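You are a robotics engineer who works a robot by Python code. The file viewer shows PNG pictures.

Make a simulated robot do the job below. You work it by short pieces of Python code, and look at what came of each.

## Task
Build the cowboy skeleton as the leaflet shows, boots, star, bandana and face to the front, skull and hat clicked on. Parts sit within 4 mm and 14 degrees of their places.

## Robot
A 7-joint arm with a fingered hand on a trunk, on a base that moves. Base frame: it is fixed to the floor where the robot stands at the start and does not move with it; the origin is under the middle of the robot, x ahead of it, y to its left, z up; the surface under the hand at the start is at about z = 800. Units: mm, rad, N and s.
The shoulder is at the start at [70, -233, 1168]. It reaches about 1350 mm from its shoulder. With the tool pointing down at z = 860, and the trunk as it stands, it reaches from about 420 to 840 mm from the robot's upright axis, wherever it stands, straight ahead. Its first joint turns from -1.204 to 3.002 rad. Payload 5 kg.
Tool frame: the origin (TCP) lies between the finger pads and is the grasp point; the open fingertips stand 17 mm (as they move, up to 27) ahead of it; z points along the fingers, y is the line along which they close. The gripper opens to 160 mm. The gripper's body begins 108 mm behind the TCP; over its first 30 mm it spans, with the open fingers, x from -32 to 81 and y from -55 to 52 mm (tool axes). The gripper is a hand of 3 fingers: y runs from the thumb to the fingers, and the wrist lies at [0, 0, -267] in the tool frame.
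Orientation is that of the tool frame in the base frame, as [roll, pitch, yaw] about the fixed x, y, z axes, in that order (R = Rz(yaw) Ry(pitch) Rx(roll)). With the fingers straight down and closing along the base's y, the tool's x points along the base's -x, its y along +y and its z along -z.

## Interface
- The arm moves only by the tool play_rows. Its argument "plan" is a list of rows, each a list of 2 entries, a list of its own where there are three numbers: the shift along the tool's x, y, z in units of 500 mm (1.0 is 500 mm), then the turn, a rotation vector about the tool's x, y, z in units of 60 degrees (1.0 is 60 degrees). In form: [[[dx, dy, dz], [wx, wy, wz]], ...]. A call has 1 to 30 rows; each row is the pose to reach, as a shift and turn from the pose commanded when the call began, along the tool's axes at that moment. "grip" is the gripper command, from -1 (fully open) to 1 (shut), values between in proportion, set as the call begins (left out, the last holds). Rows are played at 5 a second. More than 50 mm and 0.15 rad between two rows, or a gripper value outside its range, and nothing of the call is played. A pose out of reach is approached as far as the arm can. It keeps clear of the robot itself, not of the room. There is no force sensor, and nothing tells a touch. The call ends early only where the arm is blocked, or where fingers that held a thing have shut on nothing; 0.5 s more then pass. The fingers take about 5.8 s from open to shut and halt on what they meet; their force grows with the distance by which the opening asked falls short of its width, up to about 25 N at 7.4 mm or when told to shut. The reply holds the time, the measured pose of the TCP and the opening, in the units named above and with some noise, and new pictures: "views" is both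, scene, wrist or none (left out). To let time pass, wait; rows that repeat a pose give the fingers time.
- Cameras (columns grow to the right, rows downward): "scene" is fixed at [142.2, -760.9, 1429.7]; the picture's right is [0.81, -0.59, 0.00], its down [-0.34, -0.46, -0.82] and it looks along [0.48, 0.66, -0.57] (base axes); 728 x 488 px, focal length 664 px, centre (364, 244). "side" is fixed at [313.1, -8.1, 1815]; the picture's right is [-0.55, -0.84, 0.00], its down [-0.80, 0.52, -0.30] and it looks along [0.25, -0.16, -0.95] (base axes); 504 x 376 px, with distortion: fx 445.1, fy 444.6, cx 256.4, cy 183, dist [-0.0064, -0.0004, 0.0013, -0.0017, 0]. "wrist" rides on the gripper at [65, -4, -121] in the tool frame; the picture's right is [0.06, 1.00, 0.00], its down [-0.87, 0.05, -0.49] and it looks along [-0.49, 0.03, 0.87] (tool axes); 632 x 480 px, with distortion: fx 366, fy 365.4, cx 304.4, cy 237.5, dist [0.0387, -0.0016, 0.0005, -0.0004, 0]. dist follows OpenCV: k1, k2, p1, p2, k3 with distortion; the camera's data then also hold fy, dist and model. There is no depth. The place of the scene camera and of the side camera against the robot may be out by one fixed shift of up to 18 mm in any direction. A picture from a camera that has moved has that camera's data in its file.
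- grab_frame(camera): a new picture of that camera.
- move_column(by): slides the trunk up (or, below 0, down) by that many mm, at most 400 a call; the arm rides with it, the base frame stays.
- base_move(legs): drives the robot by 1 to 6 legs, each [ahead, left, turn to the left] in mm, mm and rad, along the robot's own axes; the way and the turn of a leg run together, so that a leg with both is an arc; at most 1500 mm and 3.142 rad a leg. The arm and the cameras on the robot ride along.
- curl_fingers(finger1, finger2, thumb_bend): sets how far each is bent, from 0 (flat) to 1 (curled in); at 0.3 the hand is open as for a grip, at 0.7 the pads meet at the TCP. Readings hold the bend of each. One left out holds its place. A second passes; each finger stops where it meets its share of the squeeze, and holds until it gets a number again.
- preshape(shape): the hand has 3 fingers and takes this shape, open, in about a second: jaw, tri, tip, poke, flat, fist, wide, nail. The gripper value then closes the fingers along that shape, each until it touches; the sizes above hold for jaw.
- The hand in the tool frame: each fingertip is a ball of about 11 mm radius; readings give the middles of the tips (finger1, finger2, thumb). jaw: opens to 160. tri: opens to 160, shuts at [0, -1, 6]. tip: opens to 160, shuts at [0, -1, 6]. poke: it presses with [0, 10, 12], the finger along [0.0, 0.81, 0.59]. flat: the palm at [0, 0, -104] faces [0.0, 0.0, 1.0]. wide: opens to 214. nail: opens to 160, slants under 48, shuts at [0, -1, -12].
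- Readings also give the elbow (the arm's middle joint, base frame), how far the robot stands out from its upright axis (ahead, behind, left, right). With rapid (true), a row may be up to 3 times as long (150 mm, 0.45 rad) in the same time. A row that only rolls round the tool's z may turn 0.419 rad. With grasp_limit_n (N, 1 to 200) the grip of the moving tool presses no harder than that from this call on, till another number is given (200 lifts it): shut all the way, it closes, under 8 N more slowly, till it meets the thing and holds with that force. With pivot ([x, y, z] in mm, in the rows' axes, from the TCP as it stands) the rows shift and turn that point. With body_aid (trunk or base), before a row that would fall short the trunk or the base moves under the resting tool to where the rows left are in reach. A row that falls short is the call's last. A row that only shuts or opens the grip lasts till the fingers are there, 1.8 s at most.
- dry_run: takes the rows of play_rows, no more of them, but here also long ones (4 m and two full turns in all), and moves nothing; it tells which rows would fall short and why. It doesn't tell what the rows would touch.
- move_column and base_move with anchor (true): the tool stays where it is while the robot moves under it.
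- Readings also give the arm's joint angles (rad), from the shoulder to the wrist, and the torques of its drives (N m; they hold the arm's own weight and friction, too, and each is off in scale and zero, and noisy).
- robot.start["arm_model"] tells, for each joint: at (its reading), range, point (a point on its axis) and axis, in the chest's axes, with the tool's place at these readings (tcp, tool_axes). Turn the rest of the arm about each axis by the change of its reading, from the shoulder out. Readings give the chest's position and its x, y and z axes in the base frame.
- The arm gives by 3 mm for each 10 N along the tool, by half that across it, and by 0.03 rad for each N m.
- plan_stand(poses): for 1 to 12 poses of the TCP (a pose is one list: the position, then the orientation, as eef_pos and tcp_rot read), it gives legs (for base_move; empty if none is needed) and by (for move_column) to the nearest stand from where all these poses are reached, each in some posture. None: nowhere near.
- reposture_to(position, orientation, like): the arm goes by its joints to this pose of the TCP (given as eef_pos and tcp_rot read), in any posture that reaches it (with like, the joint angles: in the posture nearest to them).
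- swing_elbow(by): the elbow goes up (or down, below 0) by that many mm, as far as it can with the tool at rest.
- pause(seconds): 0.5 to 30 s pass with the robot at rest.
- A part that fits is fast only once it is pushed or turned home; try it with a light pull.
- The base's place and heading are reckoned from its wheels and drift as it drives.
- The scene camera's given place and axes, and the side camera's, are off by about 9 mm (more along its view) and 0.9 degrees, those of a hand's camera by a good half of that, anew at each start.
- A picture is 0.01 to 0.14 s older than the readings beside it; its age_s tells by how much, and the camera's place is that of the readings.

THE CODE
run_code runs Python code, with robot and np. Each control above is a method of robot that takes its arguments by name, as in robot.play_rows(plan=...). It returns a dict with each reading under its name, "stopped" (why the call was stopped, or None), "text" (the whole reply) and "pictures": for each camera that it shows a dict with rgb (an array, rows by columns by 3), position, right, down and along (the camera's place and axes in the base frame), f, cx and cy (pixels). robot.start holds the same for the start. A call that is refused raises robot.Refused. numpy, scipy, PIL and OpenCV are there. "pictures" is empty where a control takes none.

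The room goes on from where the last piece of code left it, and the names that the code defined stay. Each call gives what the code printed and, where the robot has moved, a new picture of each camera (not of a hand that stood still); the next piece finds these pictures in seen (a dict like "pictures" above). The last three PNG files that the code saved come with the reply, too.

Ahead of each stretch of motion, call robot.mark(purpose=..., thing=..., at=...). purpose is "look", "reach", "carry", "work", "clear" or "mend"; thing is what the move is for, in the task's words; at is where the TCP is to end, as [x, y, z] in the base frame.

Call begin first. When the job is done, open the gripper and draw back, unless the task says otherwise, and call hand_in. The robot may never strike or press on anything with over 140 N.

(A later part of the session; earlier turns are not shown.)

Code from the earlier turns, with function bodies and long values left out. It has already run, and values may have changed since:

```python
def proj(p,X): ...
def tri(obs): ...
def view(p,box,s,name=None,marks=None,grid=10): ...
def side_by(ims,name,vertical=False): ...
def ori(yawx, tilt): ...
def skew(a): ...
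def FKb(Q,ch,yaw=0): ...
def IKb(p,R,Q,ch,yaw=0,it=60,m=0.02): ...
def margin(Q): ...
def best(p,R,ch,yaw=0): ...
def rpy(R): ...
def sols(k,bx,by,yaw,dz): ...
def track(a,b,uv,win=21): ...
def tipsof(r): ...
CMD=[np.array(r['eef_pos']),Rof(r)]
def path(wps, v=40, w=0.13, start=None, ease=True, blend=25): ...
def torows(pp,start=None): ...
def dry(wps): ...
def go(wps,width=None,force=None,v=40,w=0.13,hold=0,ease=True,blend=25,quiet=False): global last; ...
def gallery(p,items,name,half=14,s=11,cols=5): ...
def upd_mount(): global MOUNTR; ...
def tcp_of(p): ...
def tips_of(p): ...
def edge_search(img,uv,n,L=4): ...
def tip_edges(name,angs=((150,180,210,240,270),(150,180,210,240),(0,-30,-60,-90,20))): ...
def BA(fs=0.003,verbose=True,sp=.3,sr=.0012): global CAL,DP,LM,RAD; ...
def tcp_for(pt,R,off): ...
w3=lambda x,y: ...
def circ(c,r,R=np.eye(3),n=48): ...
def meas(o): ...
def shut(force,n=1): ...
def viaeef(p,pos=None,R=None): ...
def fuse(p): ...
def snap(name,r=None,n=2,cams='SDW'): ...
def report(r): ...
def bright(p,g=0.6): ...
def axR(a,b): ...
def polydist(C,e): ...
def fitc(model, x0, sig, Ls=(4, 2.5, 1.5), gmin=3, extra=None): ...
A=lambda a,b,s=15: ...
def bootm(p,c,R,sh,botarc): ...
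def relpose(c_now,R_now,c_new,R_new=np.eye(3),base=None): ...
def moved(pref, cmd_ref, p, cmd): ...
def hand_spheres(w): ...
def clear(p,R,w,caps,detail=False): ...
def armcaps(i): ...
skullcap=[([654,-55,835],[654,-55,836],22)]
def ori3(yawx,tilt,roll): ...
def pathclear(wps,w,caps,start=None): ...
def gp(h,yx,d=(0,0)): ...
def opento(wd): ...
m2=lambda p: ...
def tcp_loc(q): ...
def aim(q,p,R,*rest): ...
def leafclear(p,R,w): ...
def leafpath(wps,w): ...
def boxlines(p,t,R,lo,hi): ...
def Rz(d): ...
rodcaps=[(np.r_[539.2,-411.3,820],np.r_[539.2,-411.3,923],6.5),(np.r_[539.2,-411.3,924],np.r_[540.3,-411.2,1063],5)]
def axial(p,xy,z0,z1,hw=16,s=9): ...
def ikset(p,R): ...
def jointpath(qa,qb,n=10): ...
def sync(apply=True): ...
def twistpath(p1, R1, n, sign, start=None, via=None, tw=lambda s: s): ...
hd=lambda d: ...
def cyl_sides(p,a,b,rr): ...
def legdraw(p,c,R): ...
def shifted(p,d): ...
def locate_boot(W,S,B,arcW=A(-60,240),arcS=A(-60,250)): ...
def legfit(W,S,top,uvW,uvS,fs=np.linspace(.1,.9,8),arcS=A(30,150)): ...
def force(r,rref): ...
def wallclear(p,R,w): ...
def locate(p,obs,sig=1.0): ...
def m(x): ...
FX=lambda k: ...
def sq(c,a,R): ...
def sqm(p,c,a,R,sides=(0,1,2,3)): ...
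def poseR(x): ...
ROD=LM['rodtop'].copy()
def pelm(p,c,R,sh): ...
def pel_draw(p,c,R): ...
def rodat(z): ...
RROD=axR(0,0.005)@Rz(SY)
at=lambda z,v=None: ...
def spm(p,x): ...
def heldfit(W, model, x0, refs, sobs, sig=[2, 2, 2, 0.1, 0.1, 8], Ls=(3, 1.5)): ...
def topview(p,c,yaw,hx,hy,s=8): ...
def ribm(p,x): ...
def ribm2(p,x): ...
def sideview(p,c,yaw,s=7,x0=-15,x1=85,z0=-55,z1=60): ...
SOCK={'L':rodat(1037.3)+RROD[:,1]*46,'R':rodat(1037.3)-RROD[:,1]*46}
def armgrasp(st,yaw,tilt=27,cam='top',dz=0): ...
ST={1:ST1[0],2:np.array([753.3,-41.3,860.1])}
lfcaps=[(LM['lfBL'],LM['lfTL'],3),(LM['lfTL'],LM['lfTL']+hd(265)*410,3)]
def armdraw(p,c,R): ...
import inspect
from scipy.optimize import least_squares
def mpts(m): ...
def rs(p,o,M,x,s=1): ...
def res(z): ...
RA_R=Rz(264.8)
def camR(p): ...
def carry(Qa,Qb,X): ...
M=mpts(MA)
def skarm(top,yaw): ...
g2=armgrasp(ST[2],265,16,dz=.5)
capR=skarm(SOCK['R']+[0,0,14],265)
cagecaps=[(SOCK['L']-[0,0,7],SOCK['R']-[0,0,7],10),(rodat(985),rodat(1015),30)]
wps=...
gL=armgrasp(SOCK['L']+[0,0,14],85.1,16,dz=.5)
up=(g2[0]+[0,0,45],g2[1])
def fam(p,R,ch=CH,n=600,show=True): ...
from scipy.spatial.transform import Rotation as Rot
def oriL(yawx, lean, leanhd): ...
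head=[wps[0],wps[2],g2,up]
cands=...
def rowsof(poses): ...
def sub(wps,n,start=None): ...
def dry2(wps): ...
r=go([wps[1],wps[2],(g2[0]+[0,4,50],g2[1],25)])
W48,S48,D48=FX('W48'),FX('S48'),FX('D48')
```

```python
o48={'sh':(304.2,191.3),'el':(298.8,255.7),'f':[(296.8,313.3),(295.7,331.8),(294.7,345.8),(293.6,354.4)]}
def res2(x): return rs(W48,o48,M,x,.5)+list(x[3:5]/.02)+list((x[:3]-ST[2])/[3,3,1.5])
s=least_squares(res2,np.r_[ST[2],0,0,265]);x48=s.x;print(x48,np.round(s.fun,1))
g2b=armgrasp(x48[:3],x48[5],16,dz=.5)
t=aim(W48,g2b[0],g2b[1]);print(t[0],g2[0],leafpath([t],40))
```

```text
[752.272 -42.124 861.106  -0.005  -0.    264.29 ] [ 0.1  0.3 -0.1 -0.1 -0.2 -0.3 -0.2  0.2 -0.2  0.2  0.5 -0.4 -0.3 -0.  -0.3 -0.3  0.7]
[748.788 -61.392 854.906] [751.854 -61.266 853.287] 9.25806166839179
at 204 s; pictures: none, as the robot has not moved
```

```python
print(clear(t[0],t[1],40,lfcaps,detail=True))
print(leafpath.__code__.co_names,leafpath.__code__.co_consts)
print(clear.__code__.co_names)
view(S48,(350,0,520,250),5,'s.png',marks=[proj(S48,c[0]) for c in lfcaps])
view(D48,(130,0,300,180),6,'d.png',marks=[proj(D48,c[0]) for c in lfcaps])
```

```text
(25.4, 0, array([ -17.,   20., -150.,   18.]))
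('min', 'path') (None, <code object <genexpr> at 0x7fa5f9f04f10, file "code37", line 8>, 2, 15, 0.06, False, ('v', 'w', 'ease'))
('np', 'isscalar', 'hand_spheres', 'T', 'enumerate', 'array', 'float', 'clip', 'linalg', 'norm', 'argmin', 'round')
at 204 s; pictures: s.png, d.png
```

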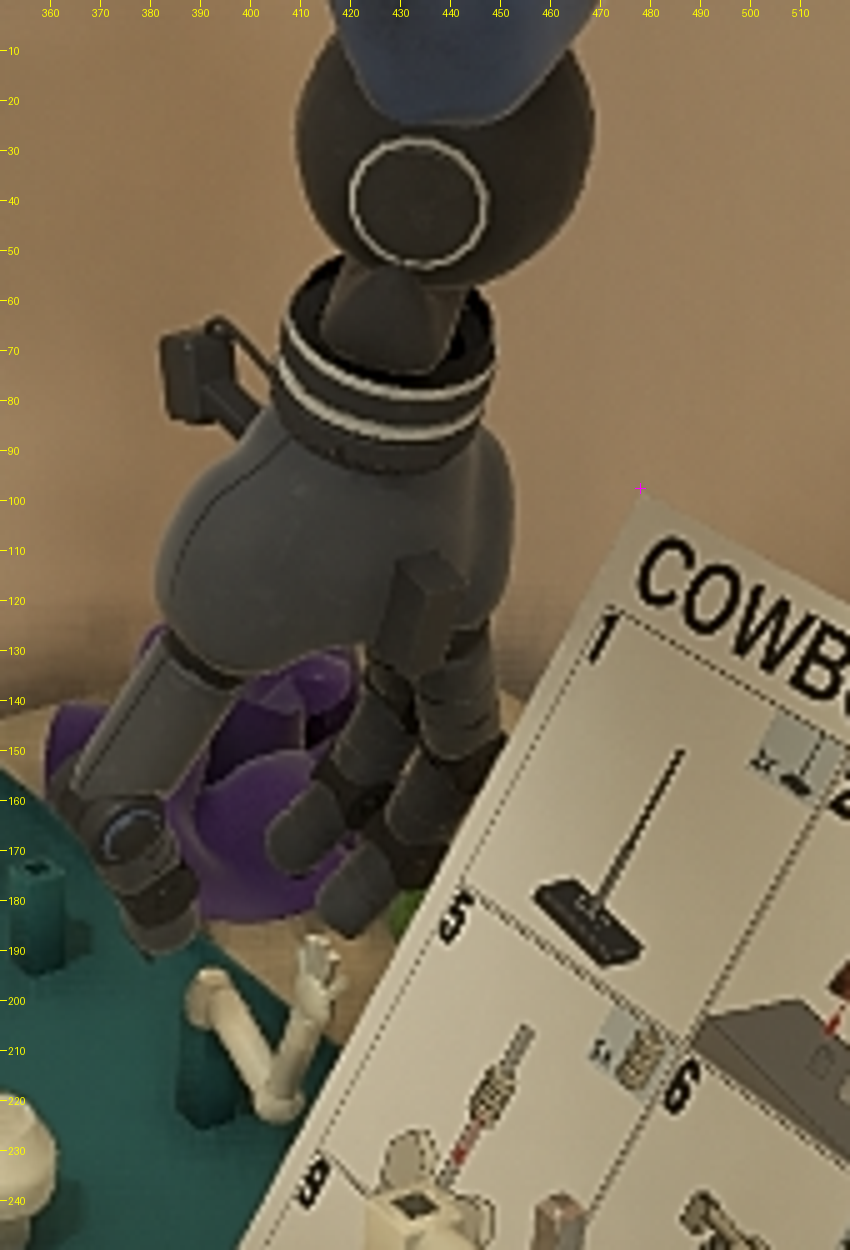

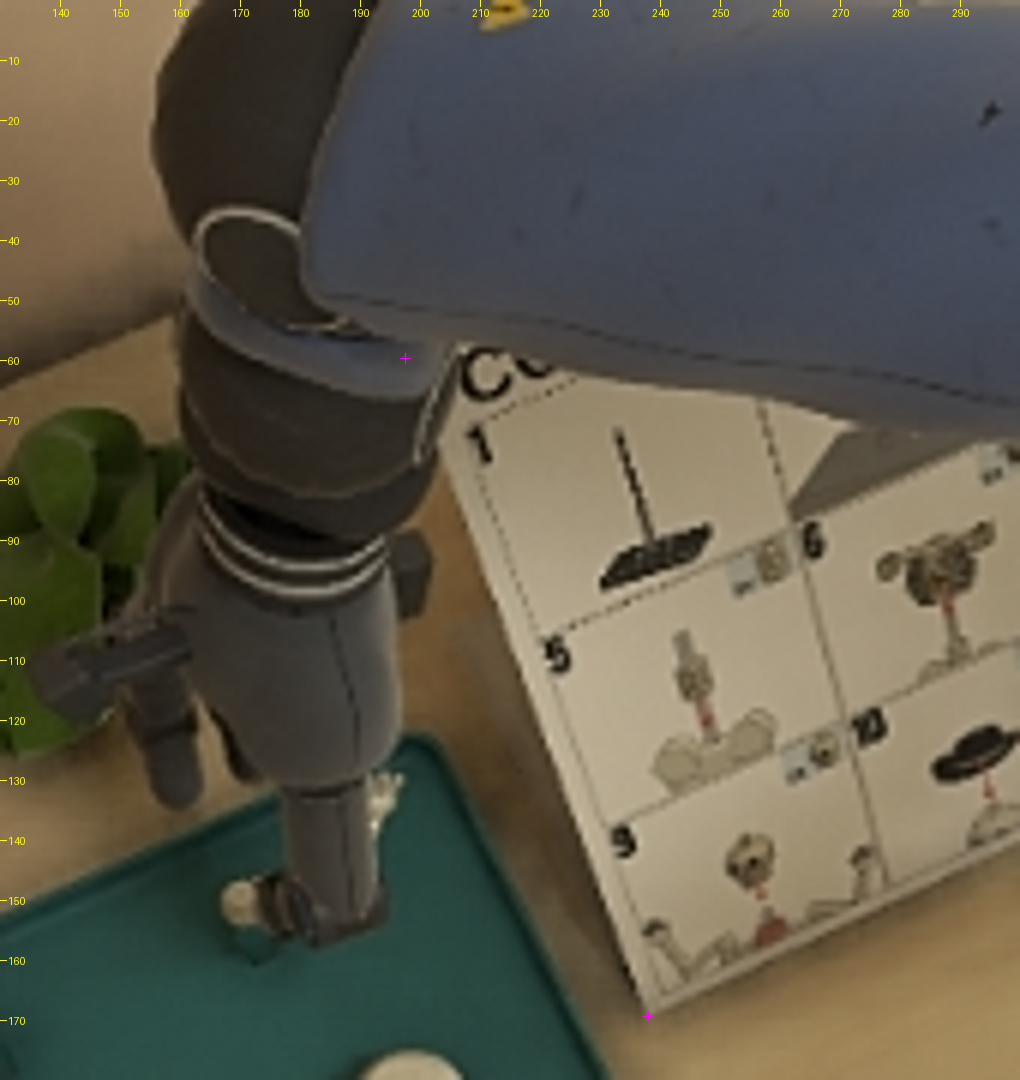

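```python
def segd(X,c):
    a,b=np.array(c[0]),np.array(c[1]);u=np.clip((X-a)@(b-a)/((b-a)@(b-a)),0,1);return np.linalg.norm(X-a-u*(b-a))
for s_,d_ in [((438,114),(200.5,90)),((436,134),(200.5,101)),((439,27),(183,55))]:
    o=tri([(S48,s_),(D48,d_)]);X=o[0] if isinstance(o,tuple) else o
    xt=CMD[1].T@(X-CMD[0]);Xf=t[0]+t[1]@xt
    print(o,xt,Xf,[round(segd(Xf,c),1) for c in lfcaps])
```

```text
(array([ 746.097, -145.303, 1044.353]), [0.6, 0.6]) [ -45.904    1.938 -159.914] [ 741.396 -149.208  996.034] [np.float64(20.9), np.float64(89.5)]
(array([ 746.366, -140.353, 1010.406]), [2.4, 2.4]) [ -50.498    1.774 -125.916] [ 741.84  -144.294  962.083] [np.float64(21.2), np.float64(118.3)]
(array([ 752.037, -131.65 , 1161.11 ]), [3.4, 3.4]) [  -0.15     6.665 -268.256] [ 747.144 -135.523 1112.796] [np.float64(76.1), np.float64(76.1)]
at 204 s; pictures: none, as the robot has not moved
```

```python
tg=(t[0]+[0,0,-0.8],t[1])
r=go([(tg[0],tg[1],16)])
r=shut(10)
snap('49',r);W49,S49,D49=FX('W49'),FX('S49'),FX('D49')
view(W49,(250,150,380,440),5,'w.png')
```

```text
t 205.6 pos [749.8, -61.9, 855.7] err [ 1.012 -0.508  1.594] mrad [-2.  3. -2.] w 38.9 stopped None
   q [0.927, 1.22, -1.285, 1.183, -0.993, 0.119, 2.347] elbow [400.5, -372.2, 1370.9] tq [32.28, 29.2, 15.4, 2.69, 1.21, 0.04, -0.6] trunk 50.0
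t 207.3 pos [750.8, -60.4, 855.5] err [2.012 0.992 1.394] mrad [-2.  2. -5.] w 8.8 stopped None
   q [0.925, 1.22, -1.285, 1.182, -0.991, 0.119, 2.347] elbow [400.5, -372.2, 1370.9] tq [31.23, 28.94, 14.29, 4.48, 0.41, 0.47, -0.49] trunk 50.0
tips [[15.0, 16.3, 6.9], [-14.6, 14.1, 6.0], [0.3, -16.5, 4.6]] cam tcp err [ 1.101 -1.14   0.17 ] [-2.167  1.646 -4.169]
at 207 s; pictures: scene, wrist, side, w.png
```

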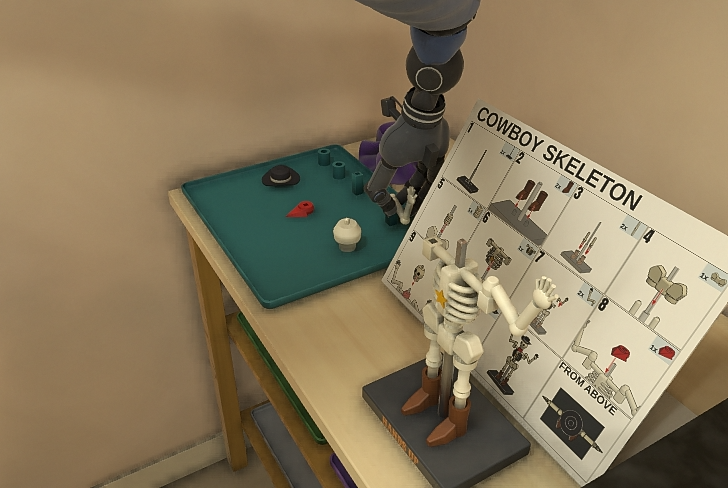

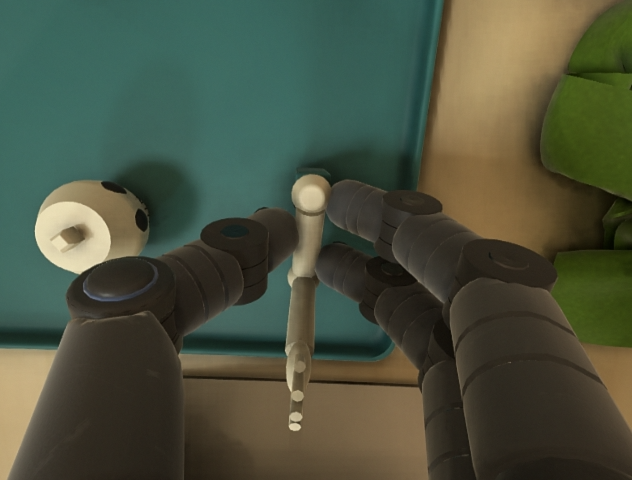

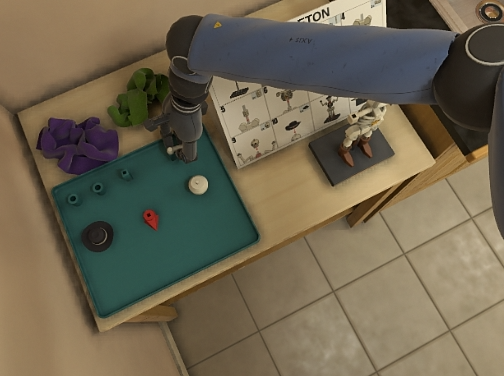

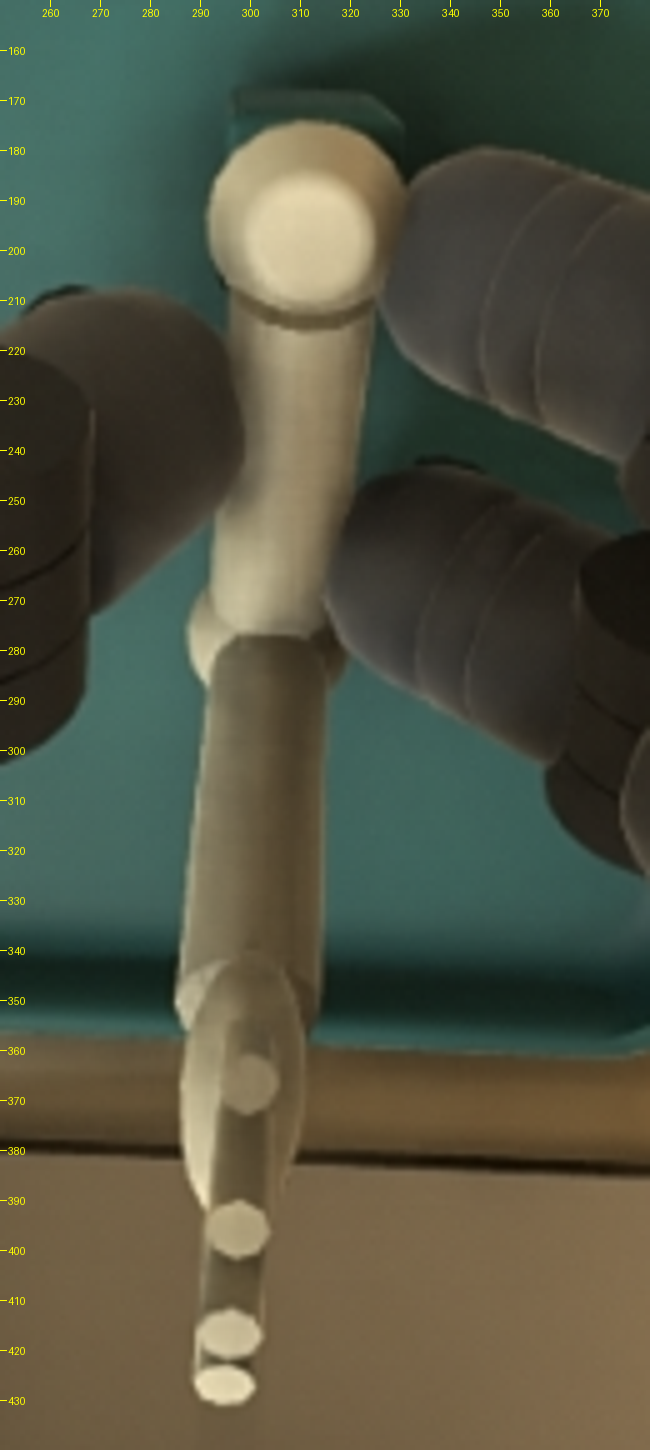

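```python
_hs=hand_spheres
EXTRA=[]
def hand_spheres(*a,**k):
    s=np.array(_hs(*a,**k));box=[[-39,2,z,12] for z in (-158,-145,-132,-124)]
    return np.vstack([s,box]+([EXTRA] if len(EXTRA) else []))
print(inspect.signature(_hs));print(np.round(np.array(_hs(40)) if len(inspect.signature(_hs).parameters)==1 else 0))
def capsph(caps,p,R):
    out=[]
    for a,b,r_ in caps:
        a=np.array(a,float);b=np.array(b,float)
        for u in np.linspace(0,1,max(2,int(np.linalg.norm(b-a)/6))): out.append(list(R.T@(a+u*(b-a)-p))+[r_])
    return out
EXTRA=capsph(skarm(ST[2],265)+[(ST[2],ST[2]-[0,0,29],4)],*g2)
p0,R0=CMD[0].copy(),CMD[1].copy()
cw=[(p0+[0,0,30],R0,8),(p0+[-5,0,60],R0,20),(np.array([690,-70,1000.]),oriL(100,16,250)),(np.array([580,-170,1070.]),oriL(165,14,228)),(np.array([535,-285,1095.]),oriL(235,10,185)),(gL[0]+[0,0,34],gL[1],20)]
print(pathclear(cw,9,lfcaps),pathclear(cw,9,capR+rodcaps+cagecaps),pathclear(cw,9,skullcap))
dry2(cw+[gL])
```

```text
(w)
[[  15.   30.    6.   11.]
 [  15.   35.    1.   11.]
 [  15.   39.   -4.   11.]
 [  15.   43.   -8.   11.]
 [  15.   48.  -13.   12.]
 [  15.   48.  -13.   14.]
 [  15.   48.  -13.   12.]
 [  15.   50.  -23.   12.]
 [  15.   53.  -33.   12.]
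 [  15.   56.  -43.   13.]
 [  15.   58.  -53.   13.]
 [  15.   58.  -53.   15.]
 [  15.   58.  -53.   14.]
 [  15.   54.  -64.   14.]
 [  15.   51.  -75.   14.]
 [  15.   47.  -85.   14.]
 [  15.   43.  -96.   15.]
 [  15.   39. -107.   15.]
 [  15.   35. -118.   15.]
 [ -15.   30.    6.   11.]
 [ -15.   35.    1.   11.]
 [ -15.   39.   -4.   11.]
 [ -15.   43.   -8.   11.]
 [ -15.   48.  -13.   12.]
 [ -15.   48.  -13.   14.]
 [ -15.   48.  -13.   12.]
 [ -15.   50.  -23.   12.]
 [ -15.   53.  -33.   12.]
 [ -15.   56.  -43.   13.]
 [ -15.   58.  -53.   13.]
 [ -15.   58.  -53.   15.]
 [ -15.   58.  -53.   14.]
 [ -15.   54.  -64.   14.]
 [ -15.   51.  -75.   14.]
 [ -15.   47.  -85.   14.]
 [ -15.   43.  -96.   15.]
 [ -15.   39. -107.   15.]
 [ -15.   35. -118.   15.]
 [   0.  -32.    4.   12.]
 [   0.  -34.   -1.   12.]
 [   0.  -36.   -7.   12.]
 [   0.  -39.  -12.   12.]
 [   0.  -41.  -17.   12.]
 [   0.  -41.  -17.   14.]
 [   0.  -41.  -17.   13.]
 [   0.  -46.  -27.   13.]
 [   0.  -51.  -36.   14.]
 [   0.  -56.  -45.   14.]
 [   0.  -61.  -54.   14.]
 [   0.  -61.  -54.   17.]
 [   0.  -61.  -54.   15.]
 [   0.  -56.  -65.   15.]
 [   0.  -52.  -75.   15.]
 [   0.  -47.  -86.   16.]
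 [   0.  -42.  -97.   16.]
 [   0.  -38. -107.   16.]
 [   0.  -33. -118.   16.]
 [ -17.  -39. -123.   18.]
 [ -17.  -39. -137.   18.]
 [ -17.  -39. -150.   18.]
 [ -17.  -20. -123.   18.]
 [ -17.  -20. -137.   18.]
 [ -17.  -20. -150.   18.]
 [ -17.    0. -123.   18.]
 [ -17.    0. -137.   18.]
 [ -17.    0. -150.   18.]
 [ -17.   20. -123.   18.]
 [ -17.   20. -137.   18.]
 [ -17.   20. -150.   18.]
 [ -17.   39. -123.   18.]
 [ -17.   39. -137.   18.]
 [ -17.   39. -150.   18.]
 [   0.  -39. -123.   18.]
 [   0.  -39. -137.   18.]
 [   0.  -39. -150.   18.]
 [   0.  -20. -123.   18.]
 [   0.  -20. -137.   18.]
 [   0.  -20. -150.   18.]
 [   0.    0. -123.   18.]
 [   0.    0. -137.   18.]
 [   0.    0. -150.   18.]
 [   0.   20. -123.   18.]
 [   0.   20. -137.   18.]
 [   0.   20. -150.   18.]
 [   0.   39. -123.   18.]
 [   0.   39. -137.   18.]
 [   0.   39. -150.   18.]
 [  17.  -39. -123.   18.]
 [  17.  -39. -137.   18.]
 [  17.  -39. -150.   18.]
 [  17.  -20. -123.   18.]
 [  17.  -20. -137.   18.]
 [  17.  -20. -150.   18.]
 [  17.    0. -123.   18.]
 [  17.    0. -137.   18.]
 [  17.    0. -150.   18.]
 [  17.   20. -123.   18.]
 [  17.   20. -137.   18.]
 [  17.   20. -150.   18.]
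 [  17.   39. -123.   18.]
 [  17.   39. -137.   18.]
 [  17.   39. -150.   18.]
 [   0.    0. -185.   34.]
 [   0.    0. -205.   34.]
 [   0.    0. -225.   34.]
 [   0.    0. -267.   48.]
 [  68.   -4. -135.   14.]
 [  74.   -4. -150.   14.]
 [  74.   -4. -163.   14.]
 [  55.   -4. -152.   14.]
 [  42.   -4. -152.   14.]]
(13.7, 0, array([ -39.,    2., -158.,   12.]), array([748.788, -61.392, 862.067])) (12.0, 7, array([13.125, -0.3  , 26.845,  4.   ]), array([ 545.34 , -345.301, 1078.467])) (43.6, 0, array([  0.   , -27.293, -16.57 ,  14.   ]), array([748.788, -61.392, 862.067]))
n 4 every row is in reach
at 207 s; pictures: scene, wrist, side
```

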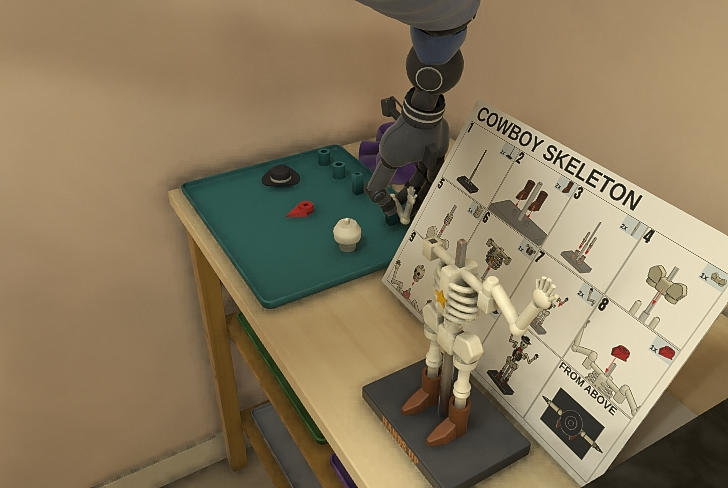

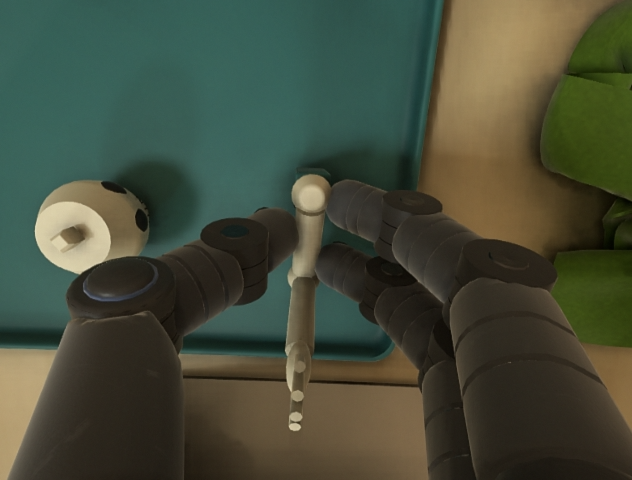

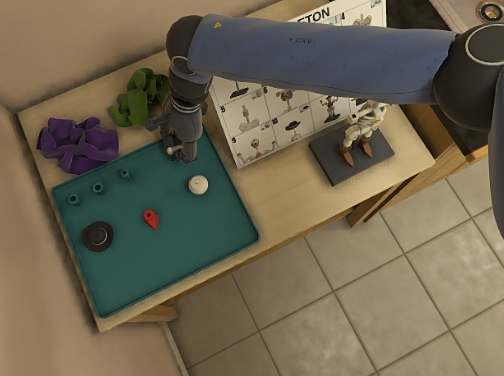

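```python
robot.mark(purpose='carry',thing='left arm',at=[float(v) for v in gL[0]])
r0=go(cw)
snap('50',r0);W50,S50,D50=FX('W50'),FX('S50'),FX('D50')
a=view(W50,(260,0,360,220),6,'a.png',marks=[proj(W50,ROD),proj(W50,SOCK['L'])])
b=view(W50,(260,220,360,440),6,'b.png')
side_by([a,b],'w.png')
view(S50,(360,140,490,270),9,'s.png',marks=[proj(S50,SOCK['L'])])
view(D50,(300,80,390,150),12,'d.png',marks=[proj(D50,SOCK['L'])])
```

```text
t 211.2 pos [593.4, -159.0, 1063.3] err [ 0.474 -0.751  1.526] mrad [1. 1. 1.] w 8.1 stopped None
   q [0.997, 1.693, -1.244, 1.92, -1.079, -0.049, 1.372] elbow [279.4, -546.5, 1525.1] tq [14.79, 27.17, 17.8, 2.03, 1.23, -0.31, -0.44] trunk 50.0
t 215.0 pos [546.0, -346.7, 1079.7] err [ 0.66  -1.399  1.233] mrad [1. 3. 1.] w 8.1 stopped None
   q [0.555, 1.747, -0.874, 1.861, -1.47, -0.094, -0.548] elbow [281.2, -542.0, 1571.5] tq [13.01, 42.11, 15.88, 1.72, -0.65, -0.41, -0.42] trunk 50.0
tips [[16.2, 14.8, 6.3], [-14.6, 14.1, 6.0], [0.3, -16.5, 4.6]] cam tcp err [ 0.765 -0.33   1.732] [0.475 3.069 0.939]
at 215 s; pictures: scene, wrist, side, w.png, s.png, d.png
```

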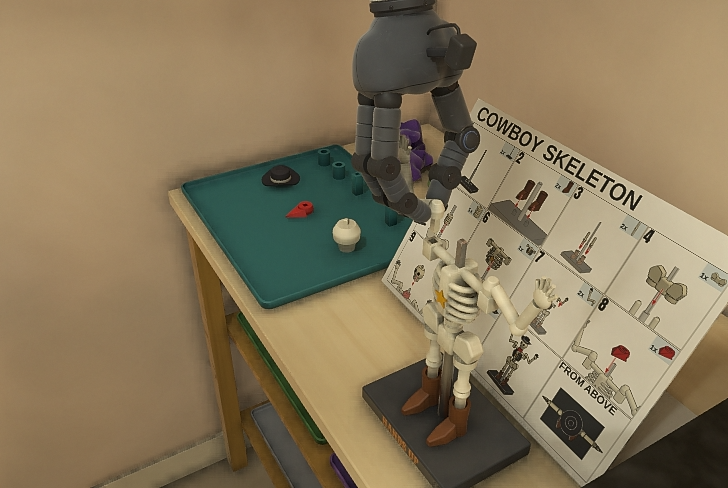

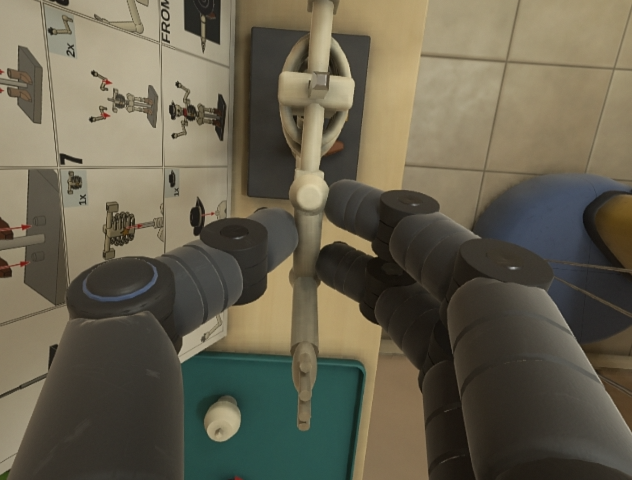

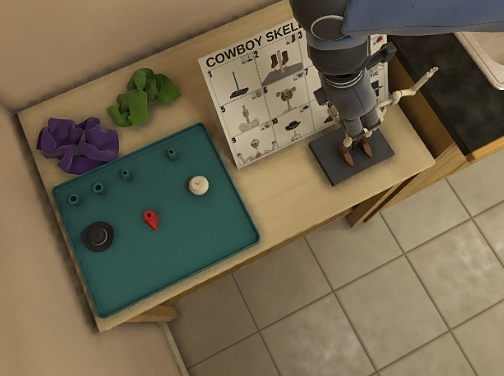

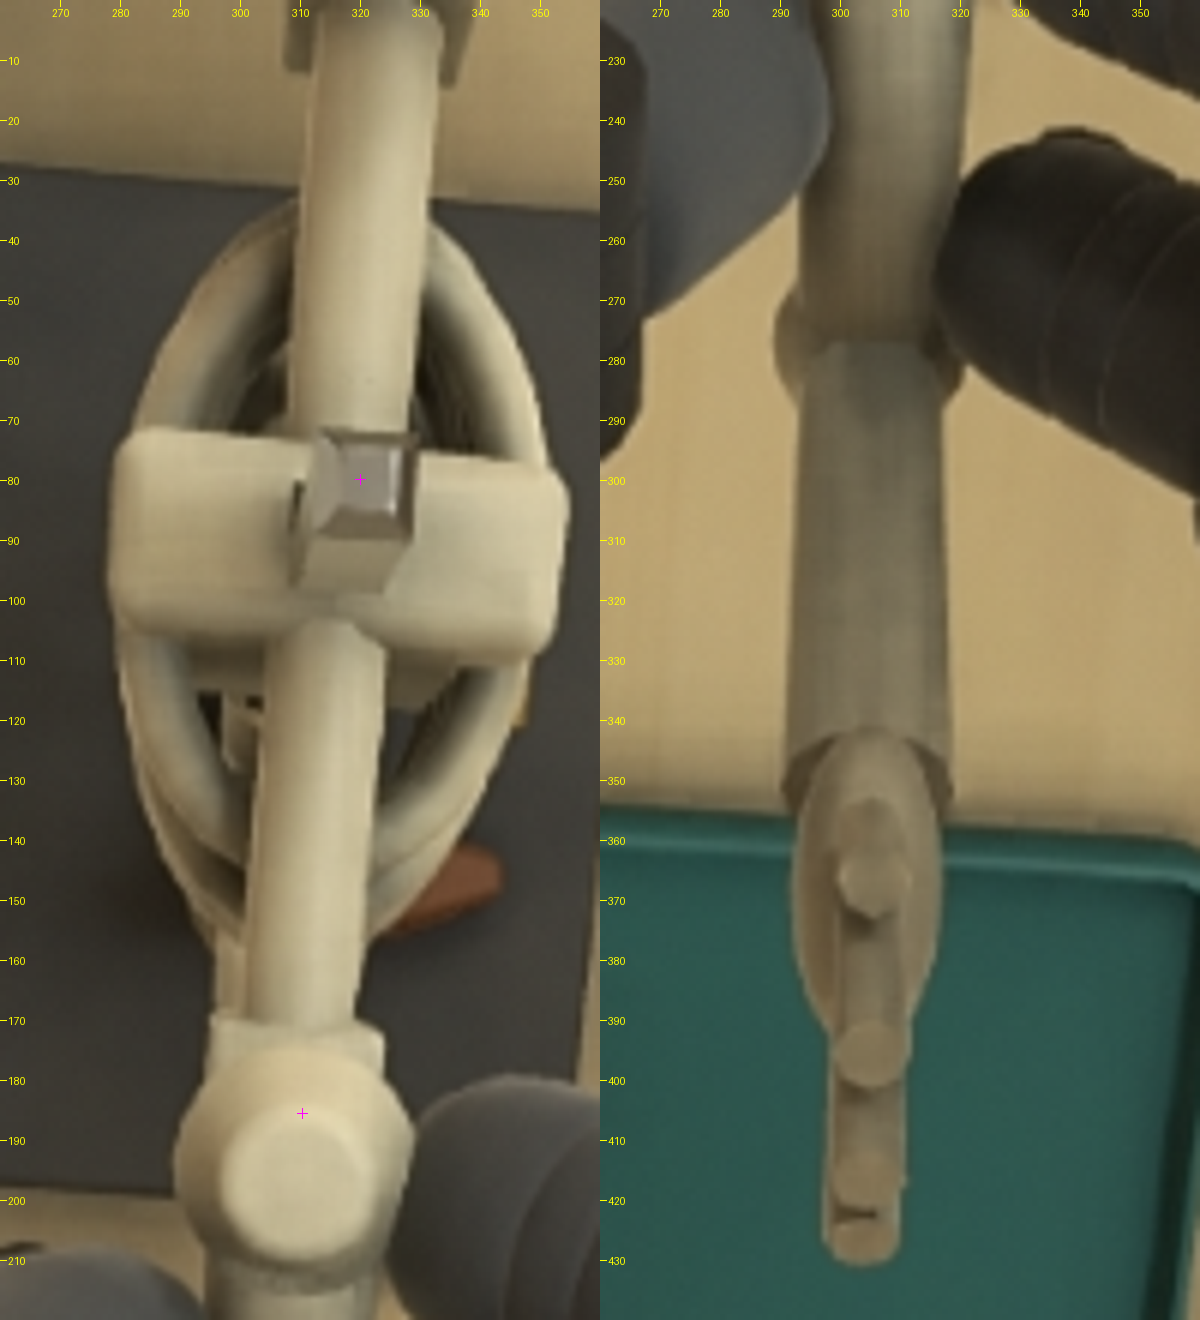

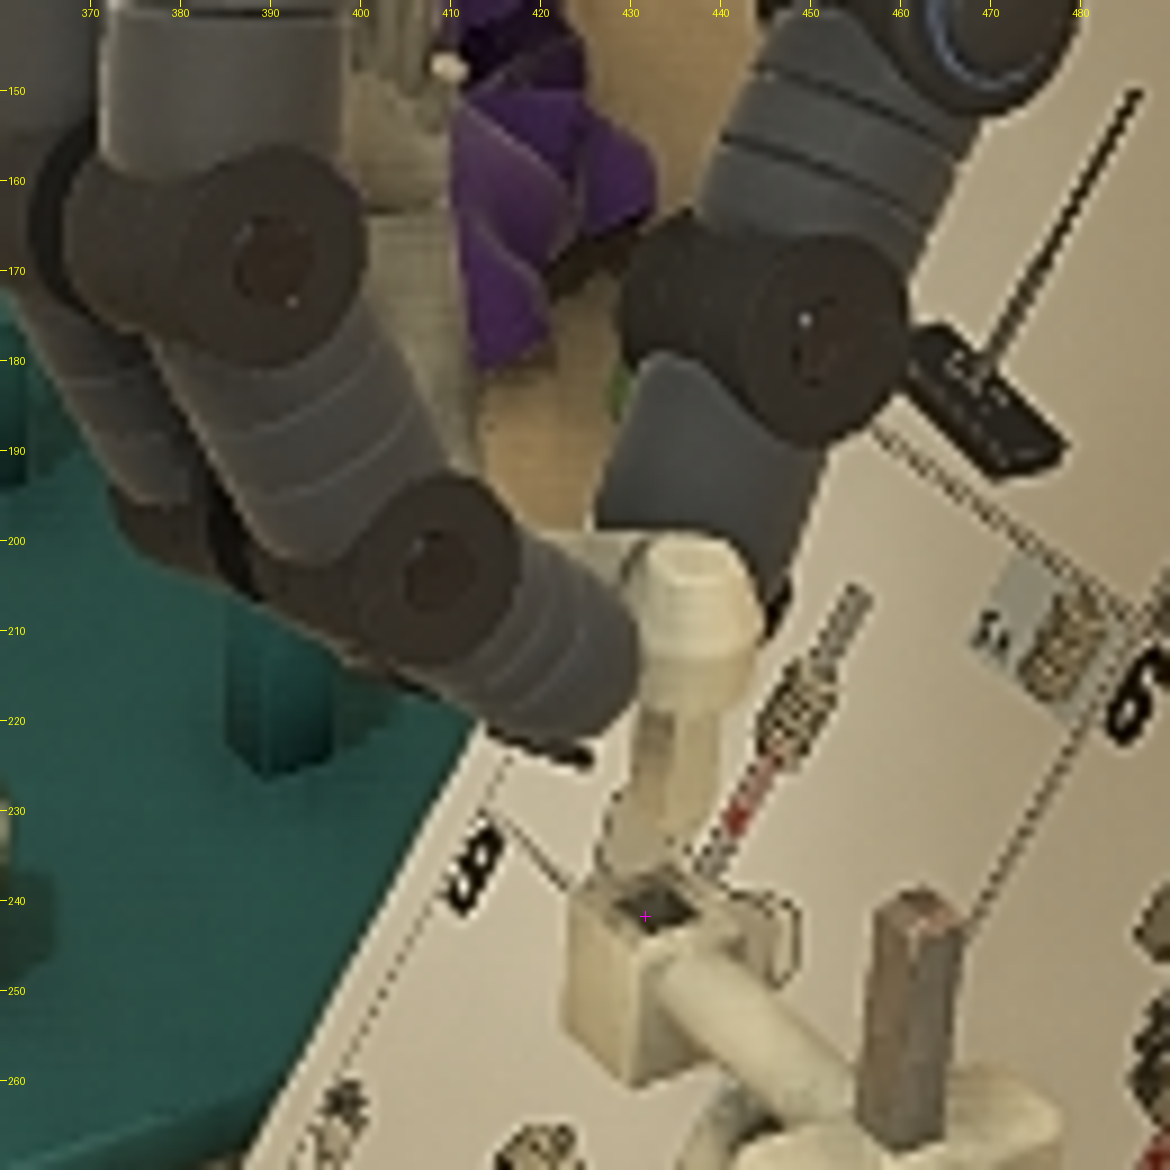

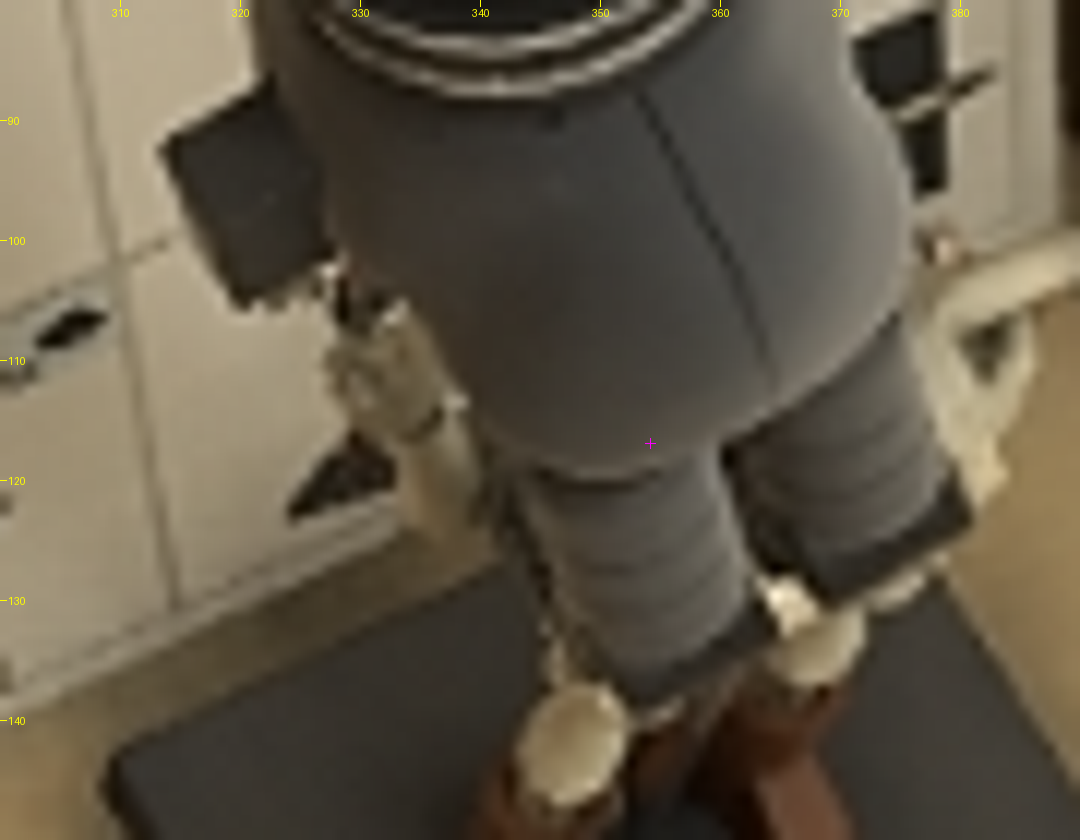

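```python
o50={'sh':(309.3,194.3),'el':(305,277.5),'f':[(305.3,366.5),(305.2,395.7),(304.3,417),(303.5,426.5)]}
o49={'sh':(311.5,194.3),'el':(303.3,277.5),'f':[(299.8,366.5),(297.6,395.7),(296.2,416.8),(295,426.8)]}
s50={'top':(436.7,202.2),'f':[(410,147.5)]}
def res3(z):
    x=z[:6];q=shifted(W50,z[6:9]);L=z[9:12]
    r=rs(q,o50,M,x,.5)+rs(S50,s50,M,x,.5)+list(z[6:9]/1.5)
    r+=list((proj(q,ROD)-[320.4,79.8])/.5)+list((proj(q,L)-[308.7,184.6])/.5)+list((proj(S50,L)-[432.7,240.7])/.4)+list((L-SOCK['L'])/1.)
    return r
s=least_squares(res3,np.r_[SOCK['L']+[0,0,48],0,0,85,0,0,0,SOCK['L']]);z=s.x
print(z[:6],z[6:9],z[9:]-SOCK['L'],np.round(s.fun,1))
Q50=shifted(W50,z[6:9]);SL=z[9:].copy();cB=z[:3].copy();RB=poseR(z[:6]);print(RB[:,2],cB-32*RB[:,2]-SL)
view(S50,(415,190,455,250),18,'s.png',marks=[proj(S50,cB+RB@[a,b,-c]) for a in(-3.3,3.3) for b in (-3.3,3.3) for c in (14,29)]+[proj(S50,cB-32*RB[:,2]),proj(S50,cB)]+[proj(S50,SL+RROD@[a,b,0]) for a in(-3.85,3.85) for b in (-3.85,3.85)])
```

```text
[ 545.812 -366.391 1084.59     0.026    0.01    86.56 ] [-0.042 -0.044 -1.258] [ 0.859 -0.681  1.111] [ 0.2  1.  -0.  -0.8  0.4 -0.4 -0.5  0.  -0.  -0.7  0.1  0.8  0.8  0.4 -0.2 -0.9 -0.  -0.  -0.8 -0.4 -0.5  0.3  0.5  0.4  0.7  0.9 -0.7  1.1]
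[ 0.01  -0.026  1.   ] [ 0.707  0.394 14.211]
at 215 s; pictures: s.png
```

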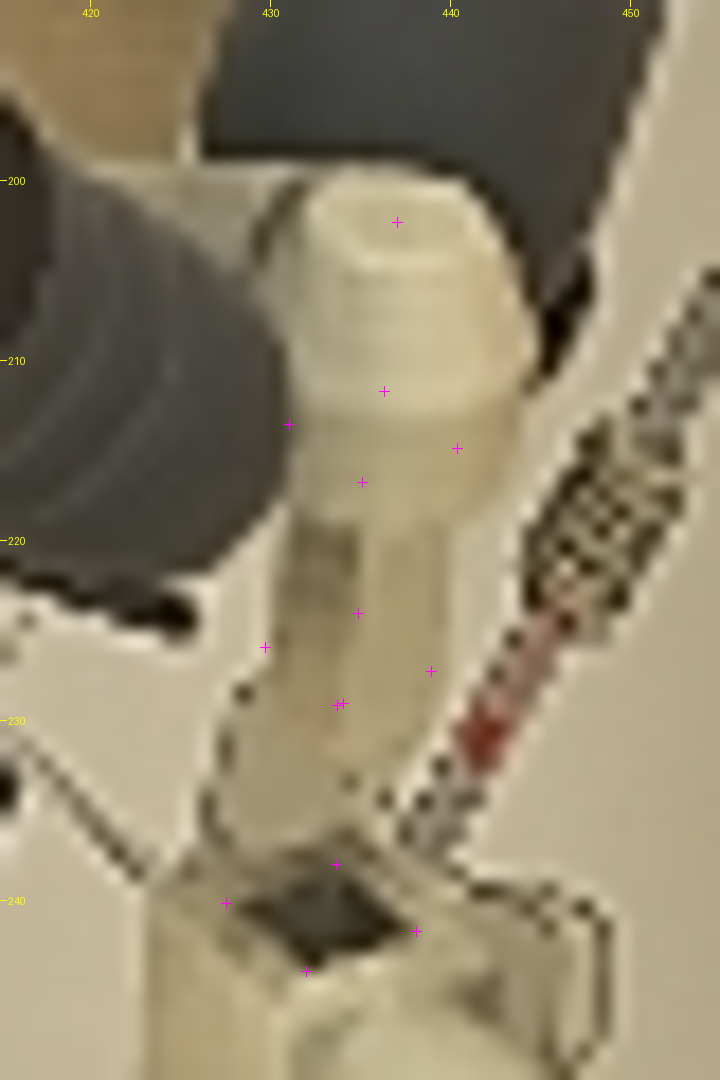

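```python
baseB=[CMD[0].copy(),CMD[1].copy()];RA_L=axR(0.008,0)@Rz(84.8)
t=relpose(cB,RB,SL+[0,0,35.5],RA_L,baseB)
r0=go([(t[0],t[1],8)])
snap('51',r0);W51,S51,D51=FX('W51'),FX('S51'),FX('D51')
a=view(W51,(280,30,360,220),7,'w.png',marks=[proj(W51,ROD),proj(W51,SL)])
view(S51,(415,195,455,255),18,'s.png',marks=[proj(S51,SL+[0,0,35.5]+RA_L@[a,b,-c]) for a in(-3.3,3.3) for b in (-3.3,3.3) for c in (14,29)]+[proj(S51,SL+[0,0,35.5])]+[proj(S51,SL+RROD@[a,b,0]) for a in(-3.85,3.85) for b in (-3.85,3.85)])
```

```text
t 215.8 pos [544.3, -345.6, 1067.8] err [-0.723 -0.627  0.415] mrad [ 2.  6. -0.] w 8.1 stopped None
   q [0.546, 1.726, -0.874, 1.854, -1.482, -0.117, -0.504] elbow [283.4, -538.1, 1561.8] tq [13.54, 44.32, 15.49, 1.68, -0.59, -0.63, -0.58] trunk 50.0
tips [[16.2, 14.8, 6.3], [-14.6, 14.1, 6.0], [0.3, -16.5, 4.6]] cam tcp err [0.93  0.091 0.845] [ 2.629  5.701 -1.491]
at 216 s; pictures: scene, wrist, side, w.png, s.png
```

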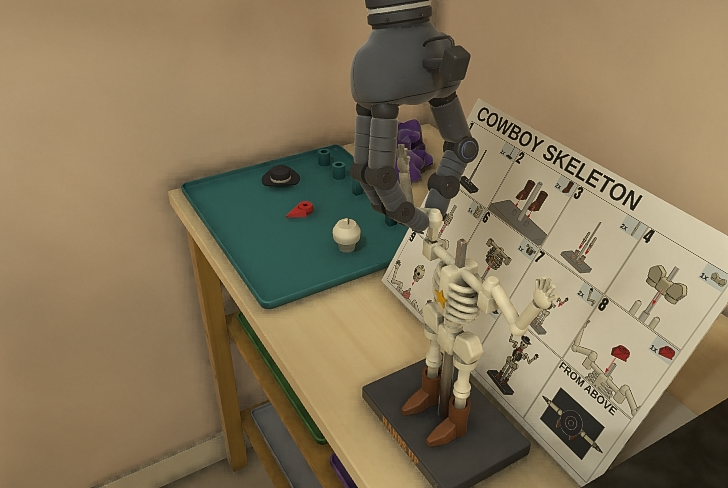

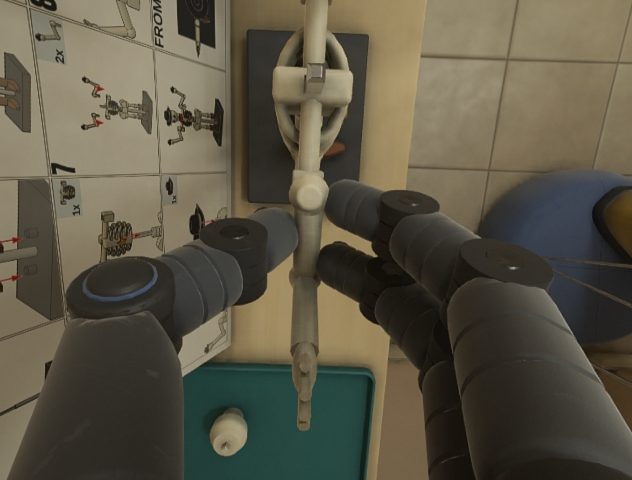

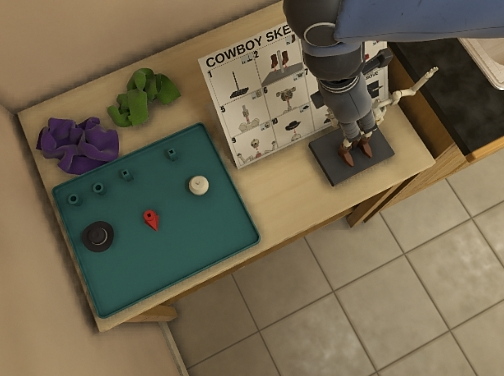

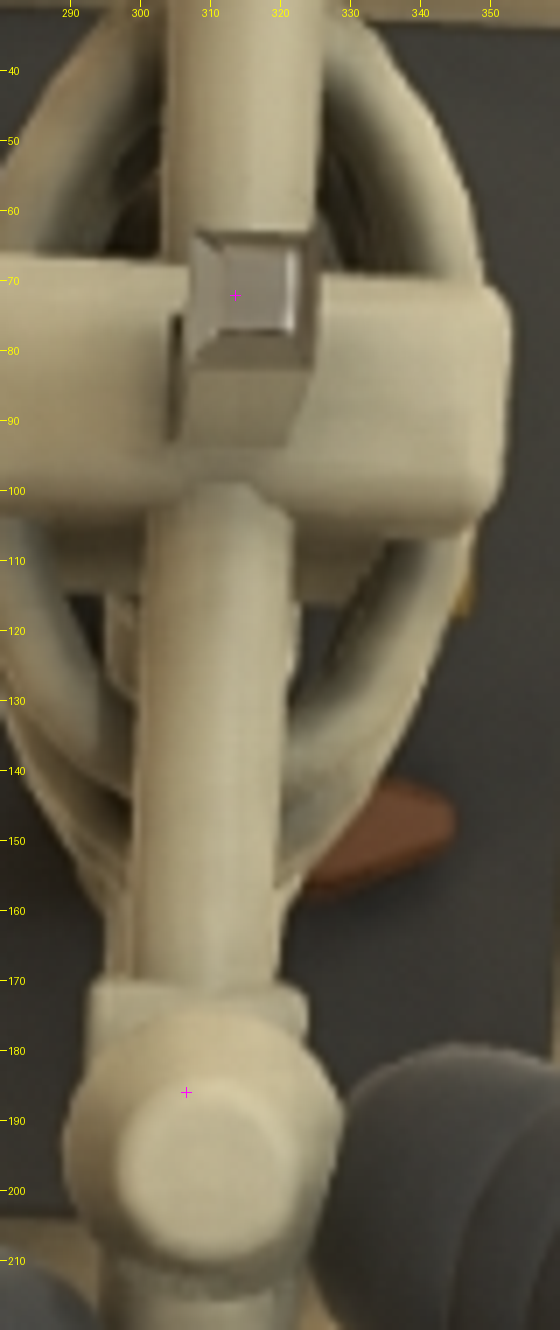

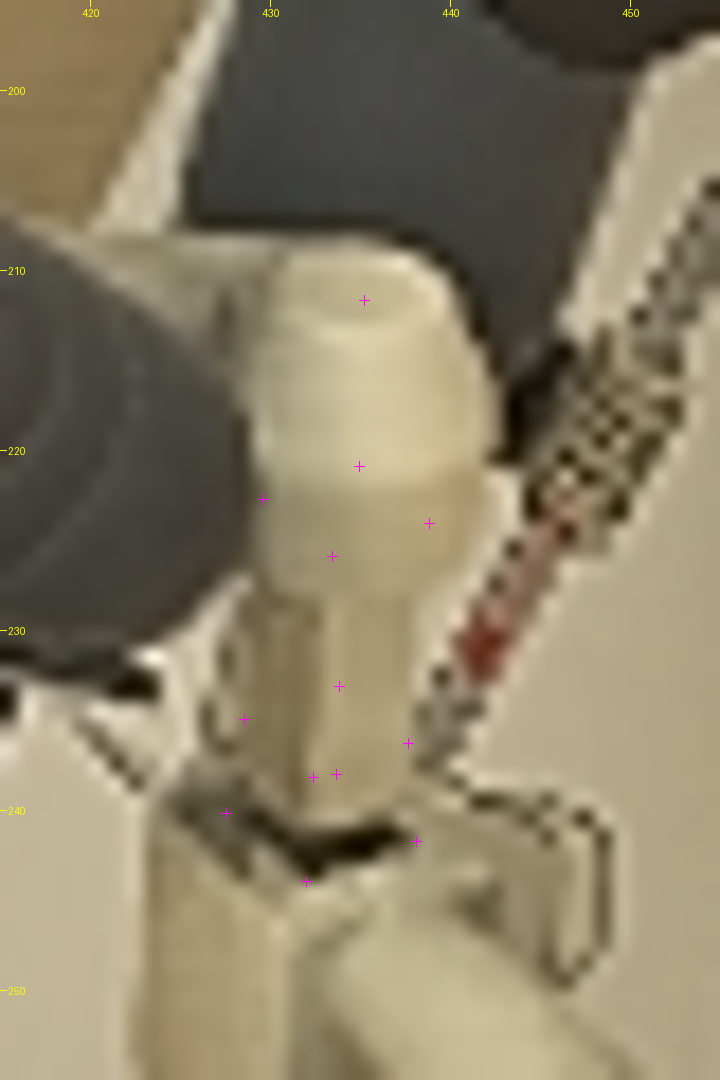

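```python
uvt=proj(Q50,cB-35*RB[:,2]);print(uvt)
dd=(np.array([307.8,185.9])-uvt)*175/366;corr=W51['right']*dd[0]+W51['down']*dd[1];corr[2]=0;print(corr)
assert np.linalg.norm(corr)<1.2
t=relpose(cB,RB,SL+corr+[0,0,14.6],RA_L,baseB)
dry2([t])
r1=go([(t[0],t[1],4)])
print(force(r1,r0))
snap('52',r1);W52,S52,D52=FX('W52'),FX('S52'),FX('D52')
a=view(W52,(260,0,360,220),6,'a.png',marks=[proj(W52,ROD),proj(W52,SL)])
b=view(W52,(260,220,360,440),6,'b.png',marks=o50['f'])
side_by([a,b],'w.png')
view(S52,(405,205,475,275),14,'s.png',marks=[proj(S52,SL+[0,0,14])]+[proj(S52,SL+RROD@[a,b,0]) for a in(-3.85,3.85) for b in (-3.85,3.85)])
```

```text
[308.123 188.275]
[ 0.092 -1.113  0.   ]
n 30 every row is in reach
t 217.8 pos [547.9, -345.8, 1046.8] err [2.785 0.285 0.315] mrad [ 1. -2. -1.] w 8.1 stopped None
   q [0.194, 1.772, -0.651, 1.854, -1.34, -0.087, -0.482] elbow [298.9, -517.6, 1594.6] tq [14.44, 50.29, 14.04, 0.69, -0.6, -0.51, -0.51] trunk 50.0
[ 0.048  0.006 -2.077]
tips [[16.2, 14.8, 6.3], [-14.6, 14.1, 6.0], [0.0, -16.0, 4.5]] cam tcp err [2.218 0.144 0.783] [ 0.619 -3.266 -0.793]
at 218 s; pictures: scene, wrist, side, b.png, w.png, s.png
```

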